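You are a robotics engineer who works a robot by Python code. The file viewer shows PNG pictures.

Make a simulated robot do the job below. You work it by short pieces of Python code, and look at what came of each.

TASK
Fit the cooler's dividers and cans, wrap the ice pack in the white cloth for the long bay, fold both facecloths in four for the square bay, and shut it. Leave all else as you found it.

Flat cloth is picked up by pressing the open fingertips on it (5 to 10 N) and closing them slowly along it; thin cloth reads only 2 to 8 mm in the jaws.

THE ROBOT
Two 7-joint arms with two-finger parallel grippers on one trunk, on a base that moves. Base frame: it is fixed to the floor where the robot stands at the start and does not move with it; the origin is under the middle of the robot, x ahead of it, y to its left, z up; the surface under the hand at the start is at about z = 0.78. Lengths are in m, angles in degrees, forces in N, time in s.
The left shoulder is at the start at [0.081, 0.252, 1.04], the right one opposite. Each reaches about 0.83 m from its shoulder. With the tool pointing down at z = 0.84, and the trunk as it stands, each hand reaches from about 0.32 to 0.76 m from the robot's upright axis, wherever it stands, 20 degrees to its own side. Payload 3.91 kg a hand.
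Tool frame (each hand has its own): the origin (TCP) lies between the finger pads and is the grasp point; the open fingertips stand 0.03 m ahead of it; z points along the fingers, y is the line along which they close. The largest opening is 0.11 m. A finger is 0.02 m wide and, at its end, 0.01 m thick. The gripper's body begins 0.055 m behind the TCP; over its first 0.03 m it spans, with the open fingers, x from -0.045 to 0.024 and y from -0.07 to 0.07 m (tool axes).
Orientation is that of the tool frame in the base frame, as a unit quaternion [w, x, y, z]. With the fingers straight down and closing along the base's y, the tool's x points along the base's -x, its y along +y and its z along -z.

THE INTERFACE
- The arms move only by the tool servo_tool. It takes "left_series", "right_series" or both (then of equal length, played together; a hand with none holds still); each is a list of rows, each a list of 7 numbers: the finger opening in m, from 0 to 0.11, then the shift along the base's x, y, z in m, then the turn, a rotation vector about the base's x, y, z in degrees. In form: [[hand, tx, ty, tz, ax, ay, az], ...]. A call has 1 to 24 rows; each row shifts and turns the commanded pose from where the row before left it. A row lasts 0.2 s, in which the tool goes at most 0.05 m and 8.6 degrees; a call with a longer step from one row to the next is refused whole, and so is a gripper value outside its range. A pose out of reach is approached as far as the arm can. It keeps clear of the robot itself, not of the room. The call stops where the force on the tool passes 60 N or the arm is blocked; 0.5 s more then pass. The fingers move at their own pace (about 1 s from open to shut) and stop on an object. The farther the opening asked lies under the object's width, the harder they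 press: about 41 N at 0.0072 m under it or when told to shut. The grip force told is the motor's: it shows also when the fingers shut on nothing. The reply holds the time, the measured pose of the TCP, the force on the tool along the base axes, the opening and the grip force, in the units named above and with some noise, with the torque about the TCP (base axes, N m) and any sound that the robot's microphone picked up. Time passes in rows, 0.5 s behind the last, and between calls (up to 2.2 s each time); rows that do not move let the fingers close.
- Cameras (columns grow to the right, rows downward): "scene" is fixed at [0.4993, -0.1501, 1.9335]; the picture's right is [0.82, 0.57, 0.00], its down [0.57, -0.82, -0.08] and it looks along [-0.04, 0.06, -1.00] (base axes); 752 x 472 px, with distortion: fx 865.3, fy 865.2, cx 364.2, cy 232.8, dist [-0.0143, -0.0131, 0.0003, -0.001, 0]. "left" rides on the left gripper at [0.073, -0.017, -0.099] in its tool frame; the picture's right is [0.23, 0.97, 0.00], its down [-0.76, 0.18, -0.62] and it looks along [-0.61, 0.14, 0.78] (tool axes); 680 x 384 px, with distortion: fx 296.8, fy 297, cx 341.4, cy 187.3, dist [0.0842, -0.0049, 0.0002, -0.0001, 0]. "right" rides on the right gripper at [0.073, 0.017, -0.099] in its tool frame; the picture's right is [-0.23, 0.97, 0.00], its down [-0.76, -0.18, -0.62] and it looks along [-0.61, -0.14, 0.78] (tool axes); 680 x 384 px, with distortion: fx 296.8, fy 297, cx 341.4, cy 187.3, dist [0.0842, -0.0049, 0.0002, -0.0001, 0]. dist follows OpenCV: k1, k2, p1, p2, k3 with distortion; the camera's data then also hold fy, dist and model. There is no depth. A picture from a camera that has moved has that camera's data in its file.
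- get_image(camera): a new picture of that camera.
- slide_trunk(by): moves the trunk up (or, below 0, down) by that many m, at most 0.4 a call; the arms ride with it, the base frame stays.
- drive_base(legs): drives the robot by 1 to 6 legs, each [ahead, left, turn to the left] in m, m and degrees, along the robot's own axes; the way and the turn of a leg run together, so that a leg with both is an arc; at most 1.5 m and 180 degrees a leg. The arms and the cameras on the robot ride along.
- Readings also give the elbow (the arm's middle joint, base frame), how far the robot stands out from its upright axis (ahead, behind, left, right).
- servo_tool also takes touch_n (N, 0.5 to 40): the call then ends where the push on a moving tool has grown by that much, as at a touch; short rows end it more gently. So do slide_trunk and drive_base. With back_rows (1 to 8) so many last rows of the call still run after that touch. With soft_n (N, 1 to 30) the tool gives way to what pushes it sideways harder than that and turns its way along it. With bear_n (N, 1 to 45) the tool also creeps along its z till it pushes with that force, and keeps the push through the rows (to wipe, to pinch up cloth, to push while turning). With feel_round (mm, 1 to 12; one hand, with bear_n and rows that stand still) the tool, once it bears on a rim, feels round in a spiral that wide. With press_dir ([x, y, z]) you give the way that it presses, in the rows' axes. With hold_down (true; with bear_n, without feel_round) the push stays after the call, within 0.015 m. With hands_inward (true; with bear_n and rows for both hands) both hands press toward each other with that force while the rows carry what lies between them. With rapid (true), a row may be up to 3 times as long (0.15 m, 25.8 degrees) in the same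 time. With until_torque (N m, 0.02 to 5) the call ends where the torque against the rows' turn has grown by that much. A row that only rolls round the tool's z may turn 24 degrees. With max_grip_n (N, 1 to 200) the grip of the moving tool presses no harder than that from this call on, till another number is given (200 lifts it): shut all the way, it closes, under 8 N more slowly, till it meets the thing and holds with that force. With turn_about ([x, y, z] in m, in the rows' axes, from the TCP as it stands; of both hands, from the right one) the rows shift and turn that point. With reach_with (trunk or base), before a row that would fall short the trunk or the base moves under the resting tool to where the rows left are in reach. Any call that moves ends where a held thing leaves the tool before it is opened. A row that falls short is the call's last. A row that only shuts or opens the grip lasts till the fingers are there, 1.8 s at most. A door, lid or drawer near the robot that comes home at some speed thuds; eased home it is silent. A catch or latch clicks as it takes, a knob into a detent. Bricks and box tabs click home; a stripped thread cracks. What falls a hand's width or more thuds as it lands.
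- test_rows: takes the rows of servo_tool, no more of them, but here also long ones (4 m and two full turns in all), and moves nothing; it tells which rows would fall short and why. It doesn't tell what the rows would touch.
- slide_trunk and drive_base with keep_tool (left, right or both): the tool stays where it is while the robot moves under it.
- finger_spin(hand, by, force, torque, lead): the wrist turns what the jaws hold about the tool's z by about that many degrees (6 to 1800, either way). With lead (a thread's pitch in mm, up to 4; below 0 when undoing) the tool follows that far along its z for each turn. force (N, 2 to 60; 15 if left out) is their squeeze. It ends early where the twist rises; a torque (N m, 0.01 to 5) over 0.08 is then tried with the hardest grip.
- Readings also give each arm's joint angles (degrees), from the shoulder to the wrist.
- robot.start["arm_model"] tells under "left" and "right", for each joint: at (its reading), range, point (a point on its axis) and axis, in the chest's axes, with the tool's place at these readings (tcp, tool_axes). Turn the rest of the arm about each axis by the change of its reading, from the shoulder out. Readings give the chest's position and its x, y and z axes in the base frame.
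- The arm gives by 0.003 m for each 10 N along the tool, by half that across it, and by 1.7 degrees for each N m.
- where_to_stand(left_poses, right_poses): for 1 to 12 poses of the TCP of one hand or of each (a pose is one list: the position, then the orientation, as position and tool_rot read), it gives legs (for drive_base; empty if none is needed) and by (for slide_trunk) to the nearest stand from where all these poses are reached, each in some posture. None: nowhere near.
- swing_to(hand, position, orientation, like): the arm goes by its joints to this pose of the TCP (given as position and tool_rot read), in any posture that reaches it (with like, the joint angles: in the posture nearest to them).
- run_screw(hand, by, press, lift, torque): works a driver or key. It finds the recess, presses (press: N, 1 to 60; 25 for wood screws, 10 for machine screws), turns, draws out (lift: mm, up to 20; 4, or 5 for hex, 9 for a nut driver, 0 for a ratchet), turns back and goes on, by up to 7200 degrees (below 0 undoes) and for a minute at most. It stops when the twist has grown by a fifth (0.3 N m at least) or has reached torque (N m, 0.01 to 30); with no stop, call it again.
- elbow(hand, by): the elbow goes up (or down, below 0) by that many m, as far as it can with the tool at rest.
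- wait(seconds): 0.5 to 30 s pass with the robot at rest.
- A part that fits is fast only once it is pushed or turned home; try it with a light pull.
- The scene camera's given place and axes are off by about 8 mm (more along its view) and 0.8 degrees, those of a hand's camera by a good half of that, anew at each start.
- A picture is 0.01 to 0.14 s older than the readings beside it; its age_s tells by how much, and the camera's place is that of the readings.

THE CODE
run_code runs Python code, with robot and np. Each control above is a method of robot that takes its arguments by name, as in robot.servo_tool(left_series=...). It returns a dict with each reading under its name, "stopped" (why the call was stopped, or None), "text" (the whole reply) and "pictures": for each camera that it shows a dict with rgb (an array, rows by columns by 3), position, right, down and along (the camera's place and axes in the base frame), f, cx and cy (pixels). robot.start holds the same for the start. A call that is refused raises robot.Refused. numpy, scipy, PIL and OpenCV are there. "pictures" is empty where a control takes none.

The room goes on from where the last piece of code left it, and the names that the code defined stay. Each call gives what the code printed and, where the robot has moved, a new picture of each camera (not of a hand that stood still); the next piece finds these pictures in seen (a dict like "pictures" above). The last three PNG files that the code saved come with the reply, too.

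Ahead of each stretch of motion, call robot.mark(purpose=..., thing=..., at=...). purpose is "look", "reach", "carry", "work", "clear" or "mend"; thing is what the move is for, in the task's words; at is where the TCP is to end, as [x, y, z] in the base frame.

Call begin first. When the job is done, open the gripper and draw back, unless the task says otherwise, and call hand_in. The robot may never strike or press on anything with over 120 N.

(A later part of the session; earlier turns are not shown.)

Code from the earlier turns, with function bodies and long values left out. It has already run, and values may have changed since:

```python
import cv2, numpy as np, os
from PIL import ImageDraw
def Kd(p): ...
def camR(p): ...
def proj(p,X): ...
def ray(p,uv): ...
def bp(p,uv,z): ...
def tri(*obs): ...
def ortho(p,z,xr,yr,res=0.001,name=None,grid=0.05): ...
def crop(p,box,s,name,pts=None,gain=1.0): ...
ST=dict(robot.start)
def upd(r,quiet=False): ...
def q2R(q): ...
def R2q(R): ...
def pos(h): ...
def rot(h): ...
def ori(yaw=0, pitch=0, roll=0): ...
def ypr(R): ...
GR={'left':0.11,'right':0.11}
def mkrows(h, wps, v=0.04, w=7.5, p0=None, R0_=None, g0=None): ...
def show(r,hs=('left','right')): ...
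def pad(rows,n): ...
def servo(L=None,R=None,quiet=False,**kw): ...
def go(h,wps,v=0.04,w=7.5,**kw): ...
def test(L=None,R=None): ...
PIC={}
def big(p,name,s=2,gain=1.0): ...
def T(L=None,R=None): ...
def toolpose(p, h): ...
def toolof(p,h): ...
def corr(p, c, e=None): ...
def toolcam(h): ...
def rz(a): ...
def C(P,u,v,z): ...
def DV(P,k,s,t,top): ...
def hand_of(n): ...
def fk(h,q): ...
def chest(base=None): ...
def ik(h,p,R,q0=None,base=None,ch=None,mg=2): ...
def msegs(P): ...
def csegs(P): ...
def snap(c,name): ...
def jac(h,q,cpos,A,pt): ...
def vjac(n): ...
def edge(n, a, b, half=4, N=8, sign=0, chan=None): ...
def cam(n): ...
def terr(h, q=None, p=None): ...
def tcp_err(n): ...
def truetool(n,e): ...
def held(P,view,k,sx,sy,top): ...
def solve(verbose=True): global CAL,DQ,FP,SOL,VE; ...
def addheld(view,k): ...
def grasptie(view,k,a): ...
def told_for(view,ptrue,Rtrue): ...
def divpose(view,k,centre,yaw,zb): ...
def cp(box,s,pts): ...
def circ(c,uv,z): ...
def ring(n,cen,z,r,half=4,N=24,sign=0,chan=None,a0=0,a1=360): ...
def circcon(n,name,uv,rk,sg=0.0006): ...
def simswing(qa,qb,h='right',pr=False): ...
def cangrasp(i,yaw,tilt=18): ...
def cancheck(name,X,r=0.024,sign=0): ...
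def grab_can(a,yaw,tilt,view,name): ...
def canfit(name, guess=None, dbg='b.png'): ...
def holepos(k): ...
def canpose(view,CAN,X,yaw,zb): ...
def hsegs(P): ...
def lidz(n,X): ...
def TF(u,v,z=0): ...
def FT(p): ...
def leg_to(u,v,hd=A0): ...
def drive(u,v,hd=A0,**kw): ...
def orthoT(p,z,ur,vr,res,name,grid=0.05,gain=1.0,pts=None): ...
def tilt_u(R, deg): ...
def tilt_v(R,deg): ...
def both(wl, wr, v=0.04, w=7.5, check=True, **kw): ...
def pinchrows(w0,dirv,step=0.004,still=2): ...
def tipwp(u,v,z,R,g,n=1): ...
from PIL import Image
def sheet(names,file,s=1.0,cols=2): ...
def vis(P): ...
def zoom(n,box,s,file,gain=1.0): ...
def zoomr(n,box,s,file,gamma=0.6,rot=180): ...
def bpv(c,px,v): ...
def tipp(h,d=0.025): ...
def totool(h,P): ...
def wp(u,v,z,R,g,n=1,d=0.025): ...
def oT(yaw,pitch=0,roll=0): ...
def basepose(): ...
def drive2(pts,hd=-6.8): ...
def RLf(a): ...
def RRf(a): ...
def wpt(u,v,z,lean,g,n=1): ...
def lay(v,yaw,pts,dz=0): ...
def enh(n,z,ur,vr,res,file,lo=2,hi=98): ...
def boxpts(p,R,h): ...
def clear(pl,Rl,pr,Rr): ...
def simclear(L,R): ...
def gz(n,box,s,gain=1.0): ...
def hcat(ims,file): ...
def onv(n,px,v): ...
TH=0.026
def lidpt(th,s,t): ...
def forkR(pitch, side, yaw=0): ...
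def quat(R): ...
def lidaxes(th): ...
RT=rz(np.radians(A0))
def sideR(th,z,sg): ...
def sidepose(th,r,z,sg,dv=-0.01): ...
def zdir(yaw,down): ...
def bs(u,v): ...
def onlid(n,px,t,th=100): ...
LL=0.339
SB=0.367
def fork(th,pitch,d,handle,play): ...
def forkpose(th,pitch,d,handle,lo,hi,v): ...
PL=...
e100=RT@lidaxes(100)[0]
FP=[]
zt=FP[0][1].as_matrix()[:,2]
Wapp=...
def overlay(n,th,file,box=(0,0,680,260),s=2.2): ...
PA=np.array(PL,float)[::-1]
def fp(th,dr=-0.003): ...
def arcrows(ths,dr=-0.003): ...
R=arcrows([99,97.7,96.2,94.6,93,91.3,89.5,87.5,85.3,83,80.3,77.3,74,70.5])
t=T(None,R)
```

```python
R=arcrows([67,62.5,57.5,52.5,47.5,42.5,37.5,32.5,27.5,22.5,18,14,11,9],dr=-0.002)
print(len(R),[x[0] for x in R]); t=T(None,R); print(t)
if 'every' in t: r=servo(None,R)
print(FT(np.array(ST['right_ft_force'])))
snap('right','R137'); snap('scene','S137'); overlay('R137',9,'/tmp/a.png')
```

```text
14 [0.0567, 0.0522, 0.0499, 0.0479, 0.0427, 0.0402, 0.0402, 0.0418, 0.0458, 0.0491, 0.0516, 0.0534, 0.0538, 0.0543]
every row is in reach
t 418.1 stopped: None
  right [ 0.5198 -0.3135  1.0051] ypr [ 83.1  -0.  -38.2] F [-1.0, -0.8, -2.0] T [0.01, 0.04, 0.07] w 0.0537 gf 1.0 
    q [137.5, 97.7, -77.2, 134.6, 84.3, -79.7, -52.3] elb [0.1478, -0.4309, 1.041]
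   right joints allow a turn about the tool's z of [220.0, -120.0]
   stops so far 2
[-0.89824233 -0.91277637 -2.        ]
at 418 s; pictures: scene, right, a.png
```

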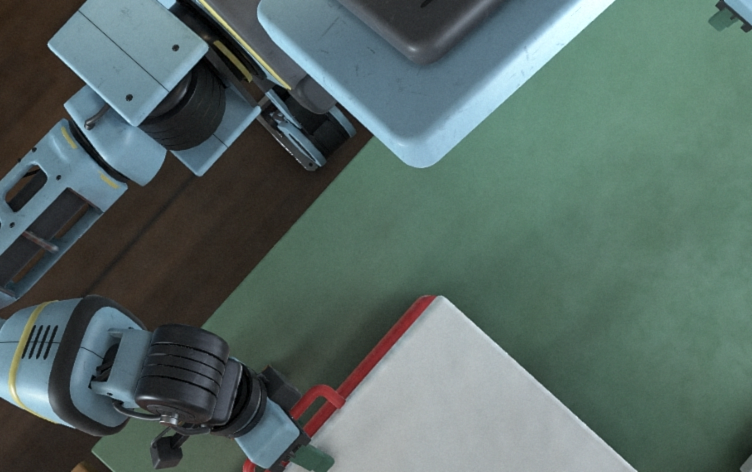

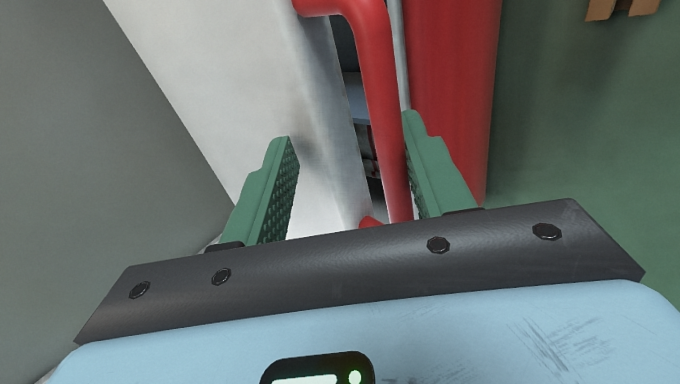

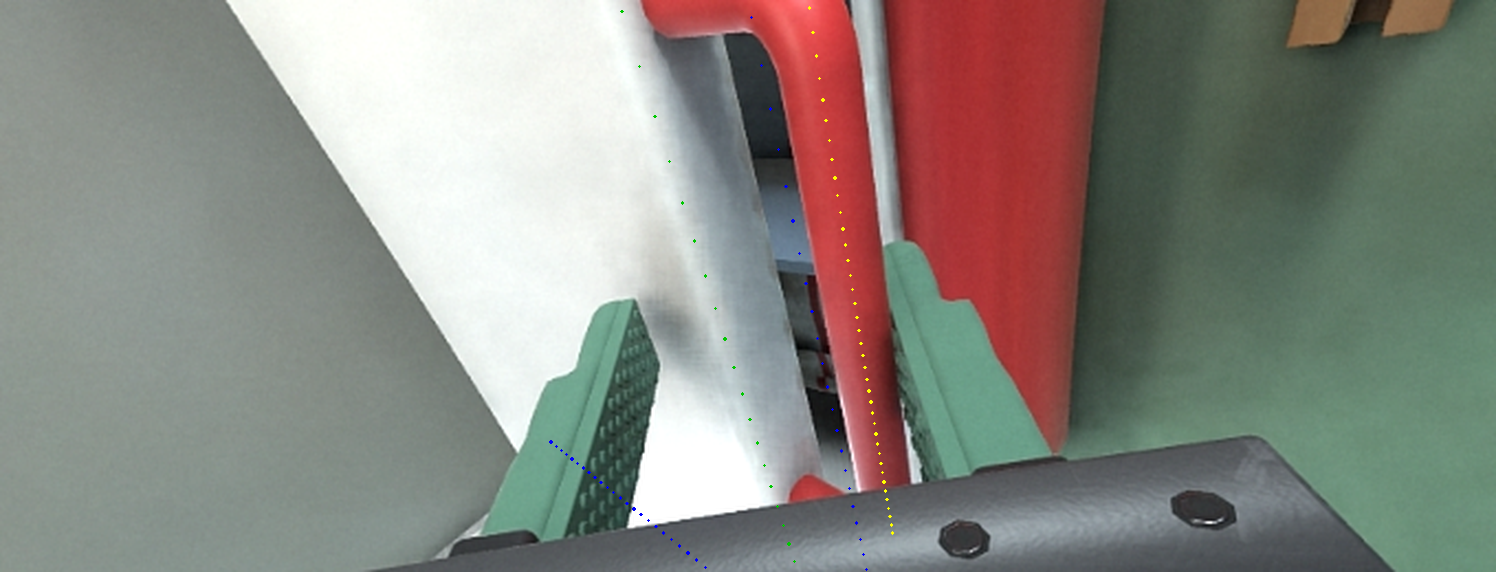

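```python
R=arcrows([7,5.2,3.7,2.5],dr=-0.002)
p0,R0_,w0=fp(0,-0.002)
p25=fp(2.5,-0.002)
R2=mkrows('right',[(p0,R0_,0.058,4),(p0+np.array([0,0,-0.024]),None,0.058,10)],p0=p25[0],R0_=p25[1],g0=0.056)
t=T(None,R+R2); print(t)
if 'every' in t:
    r=servo(None,R,quiet=True); print(r['stopped'],ST['right_ft_force'],[k for k in r if 'sound' in k.lower() or 'heard' in k.lower()])
    r=servo(None,R2,touch_n=10); print(r['text'])
print(np.round(FT(pos('right')),4),np.round(FT(p0),4))
snap('right','R138'); snap('scene','S138'); overlay('R138',0,'/tmp/a.png')
```

```text
every row is in reach
None [-0.5, 0.2, -1.7] []
t 421.9 stopped: stopped in row 10 (right hand): the force on the tool changed by as much as was asked; the commanded pose now lies on the row's line, as far along as the tool got
  right [ 0.5114 -0.3133  0.9492] ypr [ 83.4  -0.  -38.6] F [-5.2, 0.4, -0.1] T [-0.02, -0.29, 0.05] w 0.0576 gf 4.5 
    q [138.5, 103.1, -90.2, 139.2, 75.6, -71.0, -51.6] elb [0.1211, -0.4248, 1.029]
   right joints allow a turn about the tool's z of [220.0, -120.0]
   stops so far 2
   stopped in row 10 (right hand) the force on the tool changed by as much as was asked; the commanded pose now lies on the row's line, as far along as the tool got
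time_s: 421.9
left_position: [0.6507, 0.3759, 0.9304]
left_tool_rot: [-0.002, 0.06, 0.998, -0.001]
left_ft_force: [0.3, 0.5, 0.0]
left_wrist_torque: [-0.06, 0.03, -0.01]
left_grip_width: 0.0438
left_finger_force: 0.1
left_joint angles: [121.3, 56.6, -73.1, 114.8, 95.6, -104.2, 58.7]
left_elbow: [0.502, 0.6342, 1.042]
right_position: [0.5114, -0.3133, 0.9492]
right_tool_rot: [0.22, -0.628, 0.705, -0.247]
right_ft_force: [-5.2, 0.4, -0.1]
right_wrist_torque: [-0.02, -0.29, 0.05]
right_grip_width: 0.0576
right_finger_force: 4.5
right_joint angles: [138.5, 103.1, -90.2, 139.2, 75.6, -71.0, -51.6]
right_elbow: [0.1211, -0.4248, 1.029]
right joints allow a turn about the tool's z of: [220.0, -120.0]
trunk travel left (down, up): [-0.303, 0.212]
robot x, y, heading: [0.1517, 0.1562, -7.2]
stands out: [0.52, 0.32, 0.59, 0.65]
chest position: [0.2173, 0.1506, 1.0523]
chest axes: [[0.8284, -0.1, -0.5511], [0.1198, 0.9928, -0.0001], [0.5471, -0.0659, 0.8345]]
stops so far: 2
stopped in row 10 (right hand): the force on the tool changed by as much as was asked; the commanded pose now lies on the row's line, as far along as the tool got
[ 0.5449 -0.2505  0.9492] [ 0.5457 -0.25    0.9546]
at 422 s; pictures: scene, right, a.png
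```

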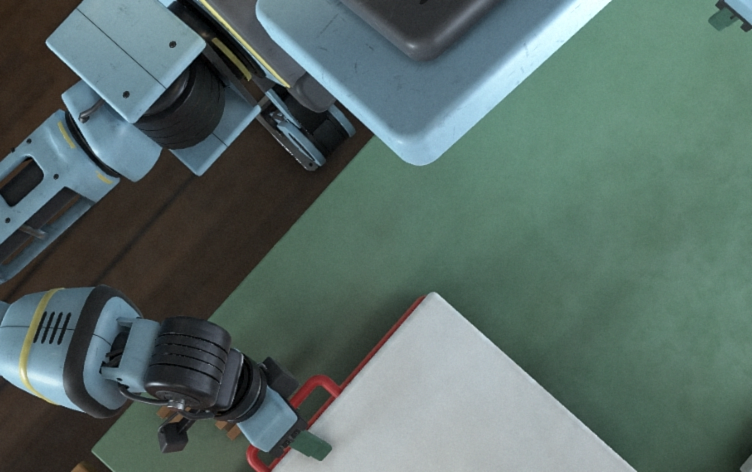

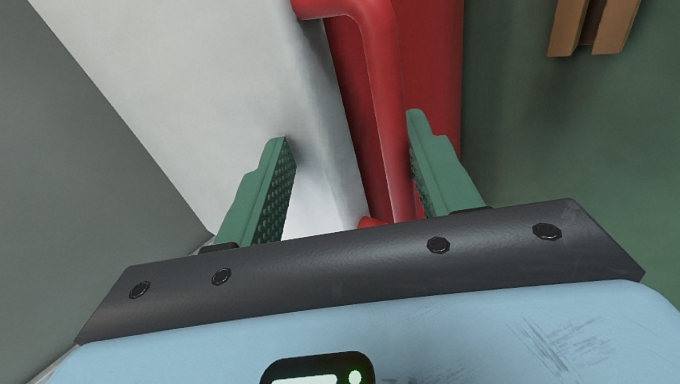

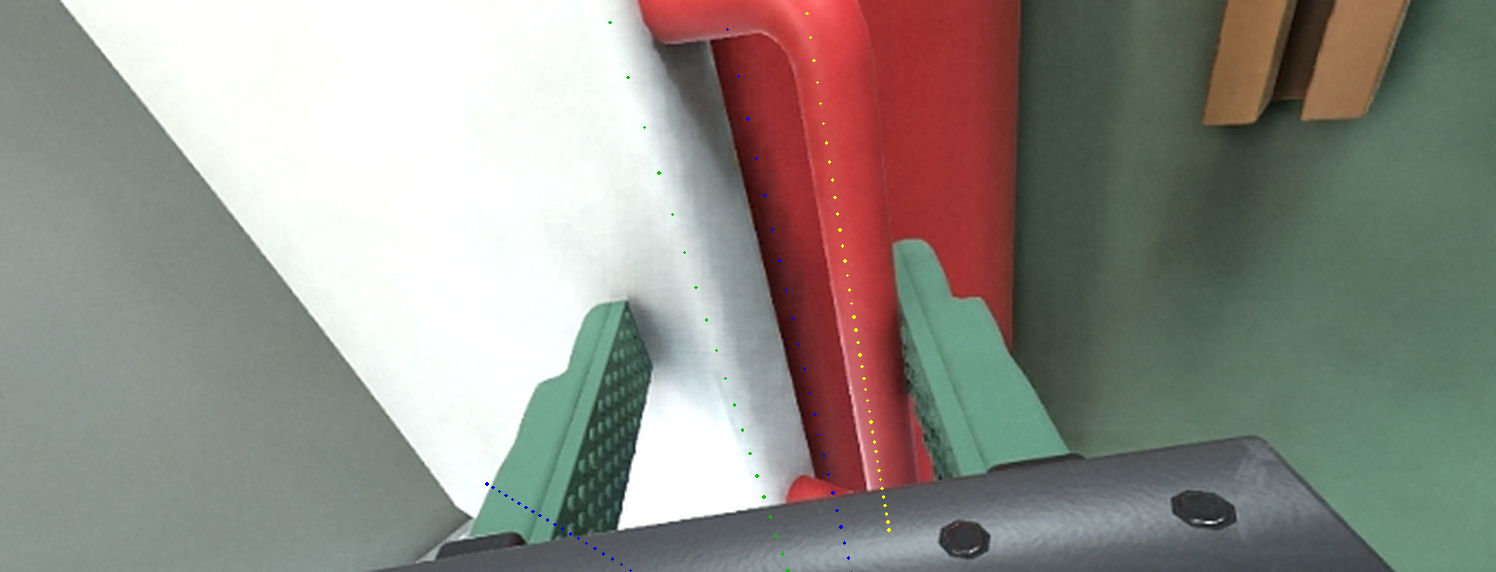

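```python
a=np.radians(38.4); yv=TF(np.cos(a),0,np.sin(a)); zv=TF(np.sin(a),0,-np.cos(a))
pp=pos('right'); 
R=mkrows('right',[(pp-0.0055*yv,None,0.070,2)])
r=servo(None,R,quiet=True); print(ST['right_ft_force'],ST['right_wrist_torque'],FT(pos('right')))
z0=pos('right')[2]
r=servo(None,[[0.07,0,0,-0.0015,0,0,0]]*8,touch_n=18); print([k for k in r if k not in ST or 'sound' in k]); print(r['text'].split('stops so far')[1]); print('sank',z0-pos('right')[2])
```

```text
[1.7, -0.8, 2.2] [0.04, -0.13, 0.03] [ 0.54266664 -0.25040761  0.9458    ]
t 425.1 stopped: stopped in row 8 (right hand): the force on the tool changed by as much as was asked; the commanded pose now lies on the row's line, as far along as the tool got
  right [ 0.5089 -0.3136  0.944 ] ypr [ 83.3  -0.1 -40.4] F [0.1, -0.8, 3.2] T [0.02, -0.12, 0.03] w 0.0699 gf 1.1 
    q [137.2, 104.9, -90.6, 140.6, 73.3, -68.2, -51.3] elb [0.1099, -0.4221, 1.027]
   right joints allow a turn about the tool's z of [220.0, -120.0]
   stops so far 2
   stopped in row 8 (right hand) the force on the tool changed by as much as was asked; the commanded pose now lies on the row's line, as far along as the tool got
[]
: 2
stopped in row 8 (right hand): the force on the tool changed by as much as was asked; the commanded pose now lies on the row's line, as far along as the tool got
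sank 0.0018000000000000238
at 425 s; pictures: scene, right
```

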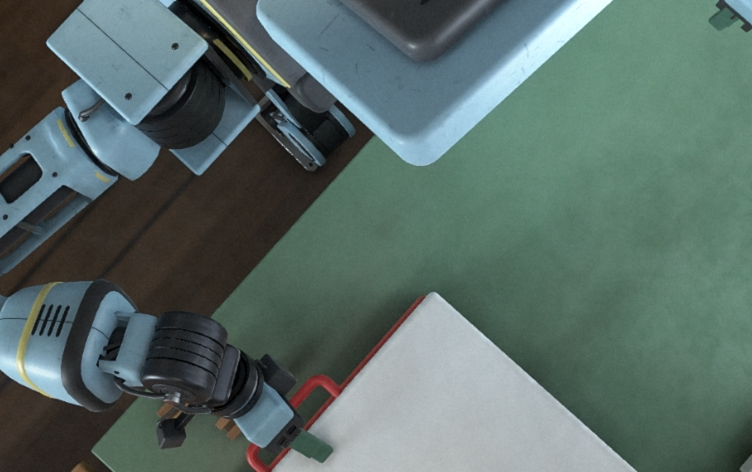

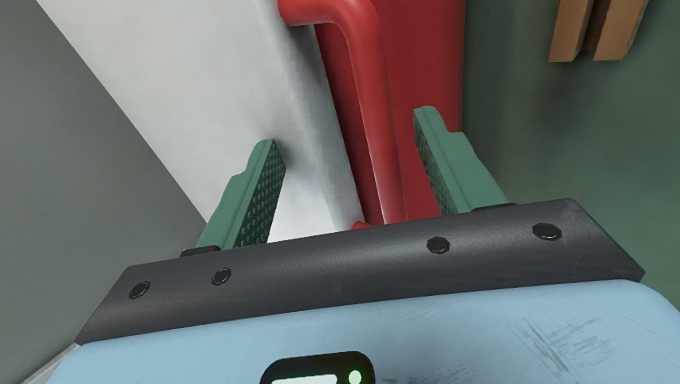

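```python
robot.mark(purpose='clear',thing="cooler's lid",at=[float(a) for a in TF(0.475,-0.32,1.05)])
R=mkrows('right',[(TF(0.535,-0.253,0.957),forkR(38,1),0.085,1),(TF(0.512,-0.262,0.99),forkR(33,1),0.085,2),(TF(0.475,-0.32,1.05),forkR(22,1),0.085,3)],v=0.04)
t=T(None,R); print(t)
if 'every' in t: r=servo(None,R)
snap('right','R139'); snap('scene','S139'); snap('left','L139')
overlay('R139',0,'/tmp/a.png')
orthoT(cam('S139'),0.944,(0.35,1.0),(-0.55,0.3),0.001,'/tmp/b.png',gain=1.3)
print([k for k in PIC if k[0]=='S'][:3])
```

```text
every row is in reach
t 426.8 stopped: None
  right [ 0.4339 -0.3736  1.0487] ypr [ 83.4   0.2 -21.5] F [0.2, -0.2, 0.0] T [0.01, 0.02, 0.03] w 0.0849 gf 0.1 
    q [145.4, 101.0, -70.8, 122.7, 101.1, -106.3, -66.8] elb [0.1278, -0.427, 1.0369]
   right joints allow a turn about the tool's z of [240.0, -100.0]
   stops so far 2
['S1', 'S2', 'S0']
at 427 s; pictures: scene, right, a.png, b.png
```

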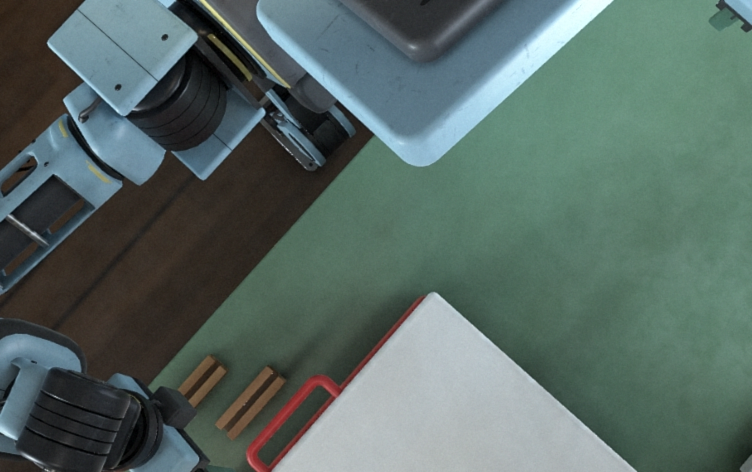

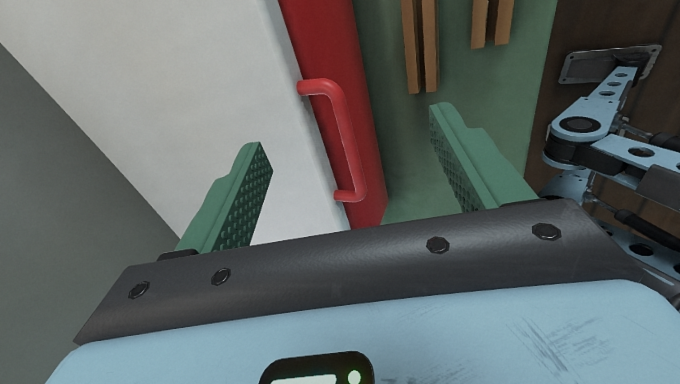

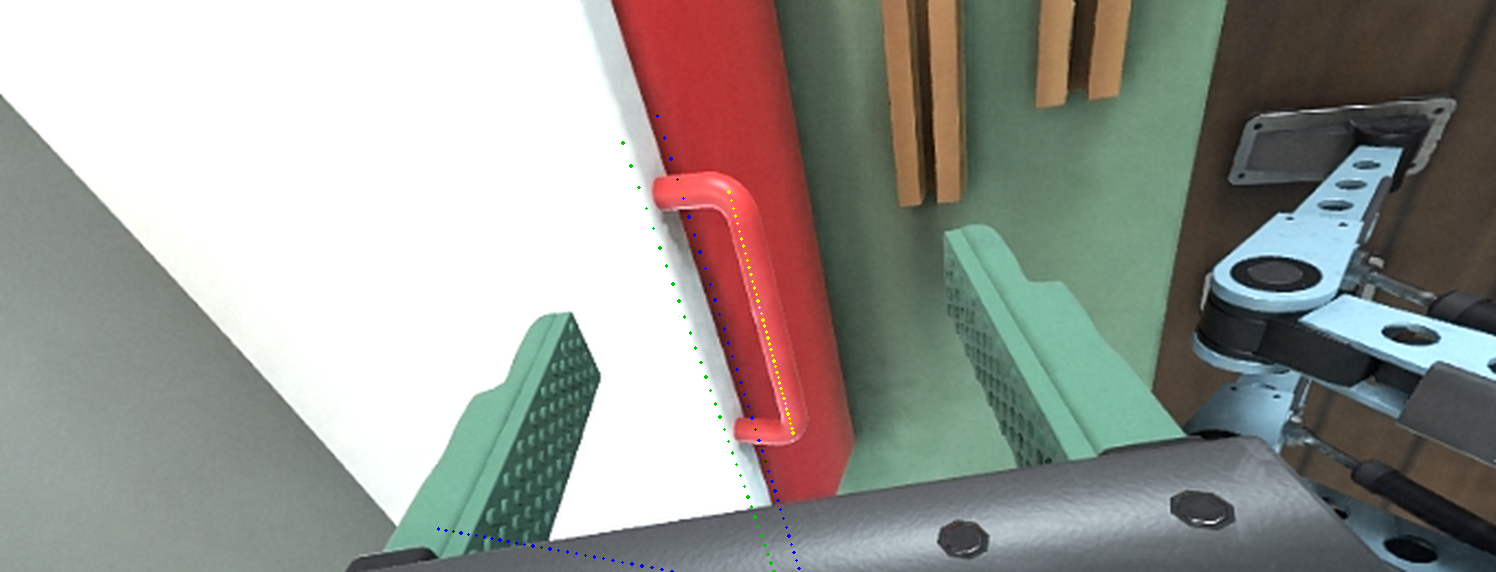

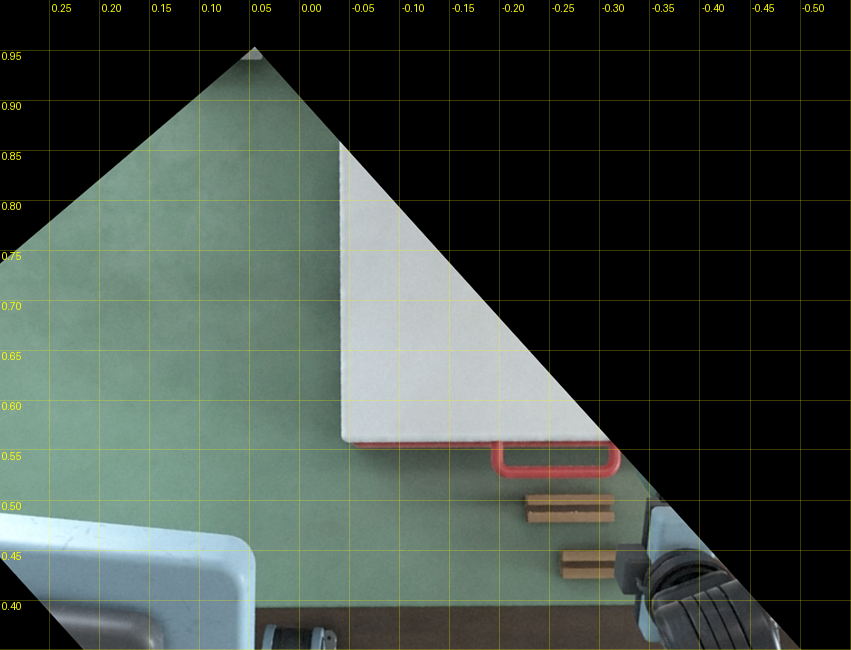

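Request:
hand_in()

```text
Handed in.
```

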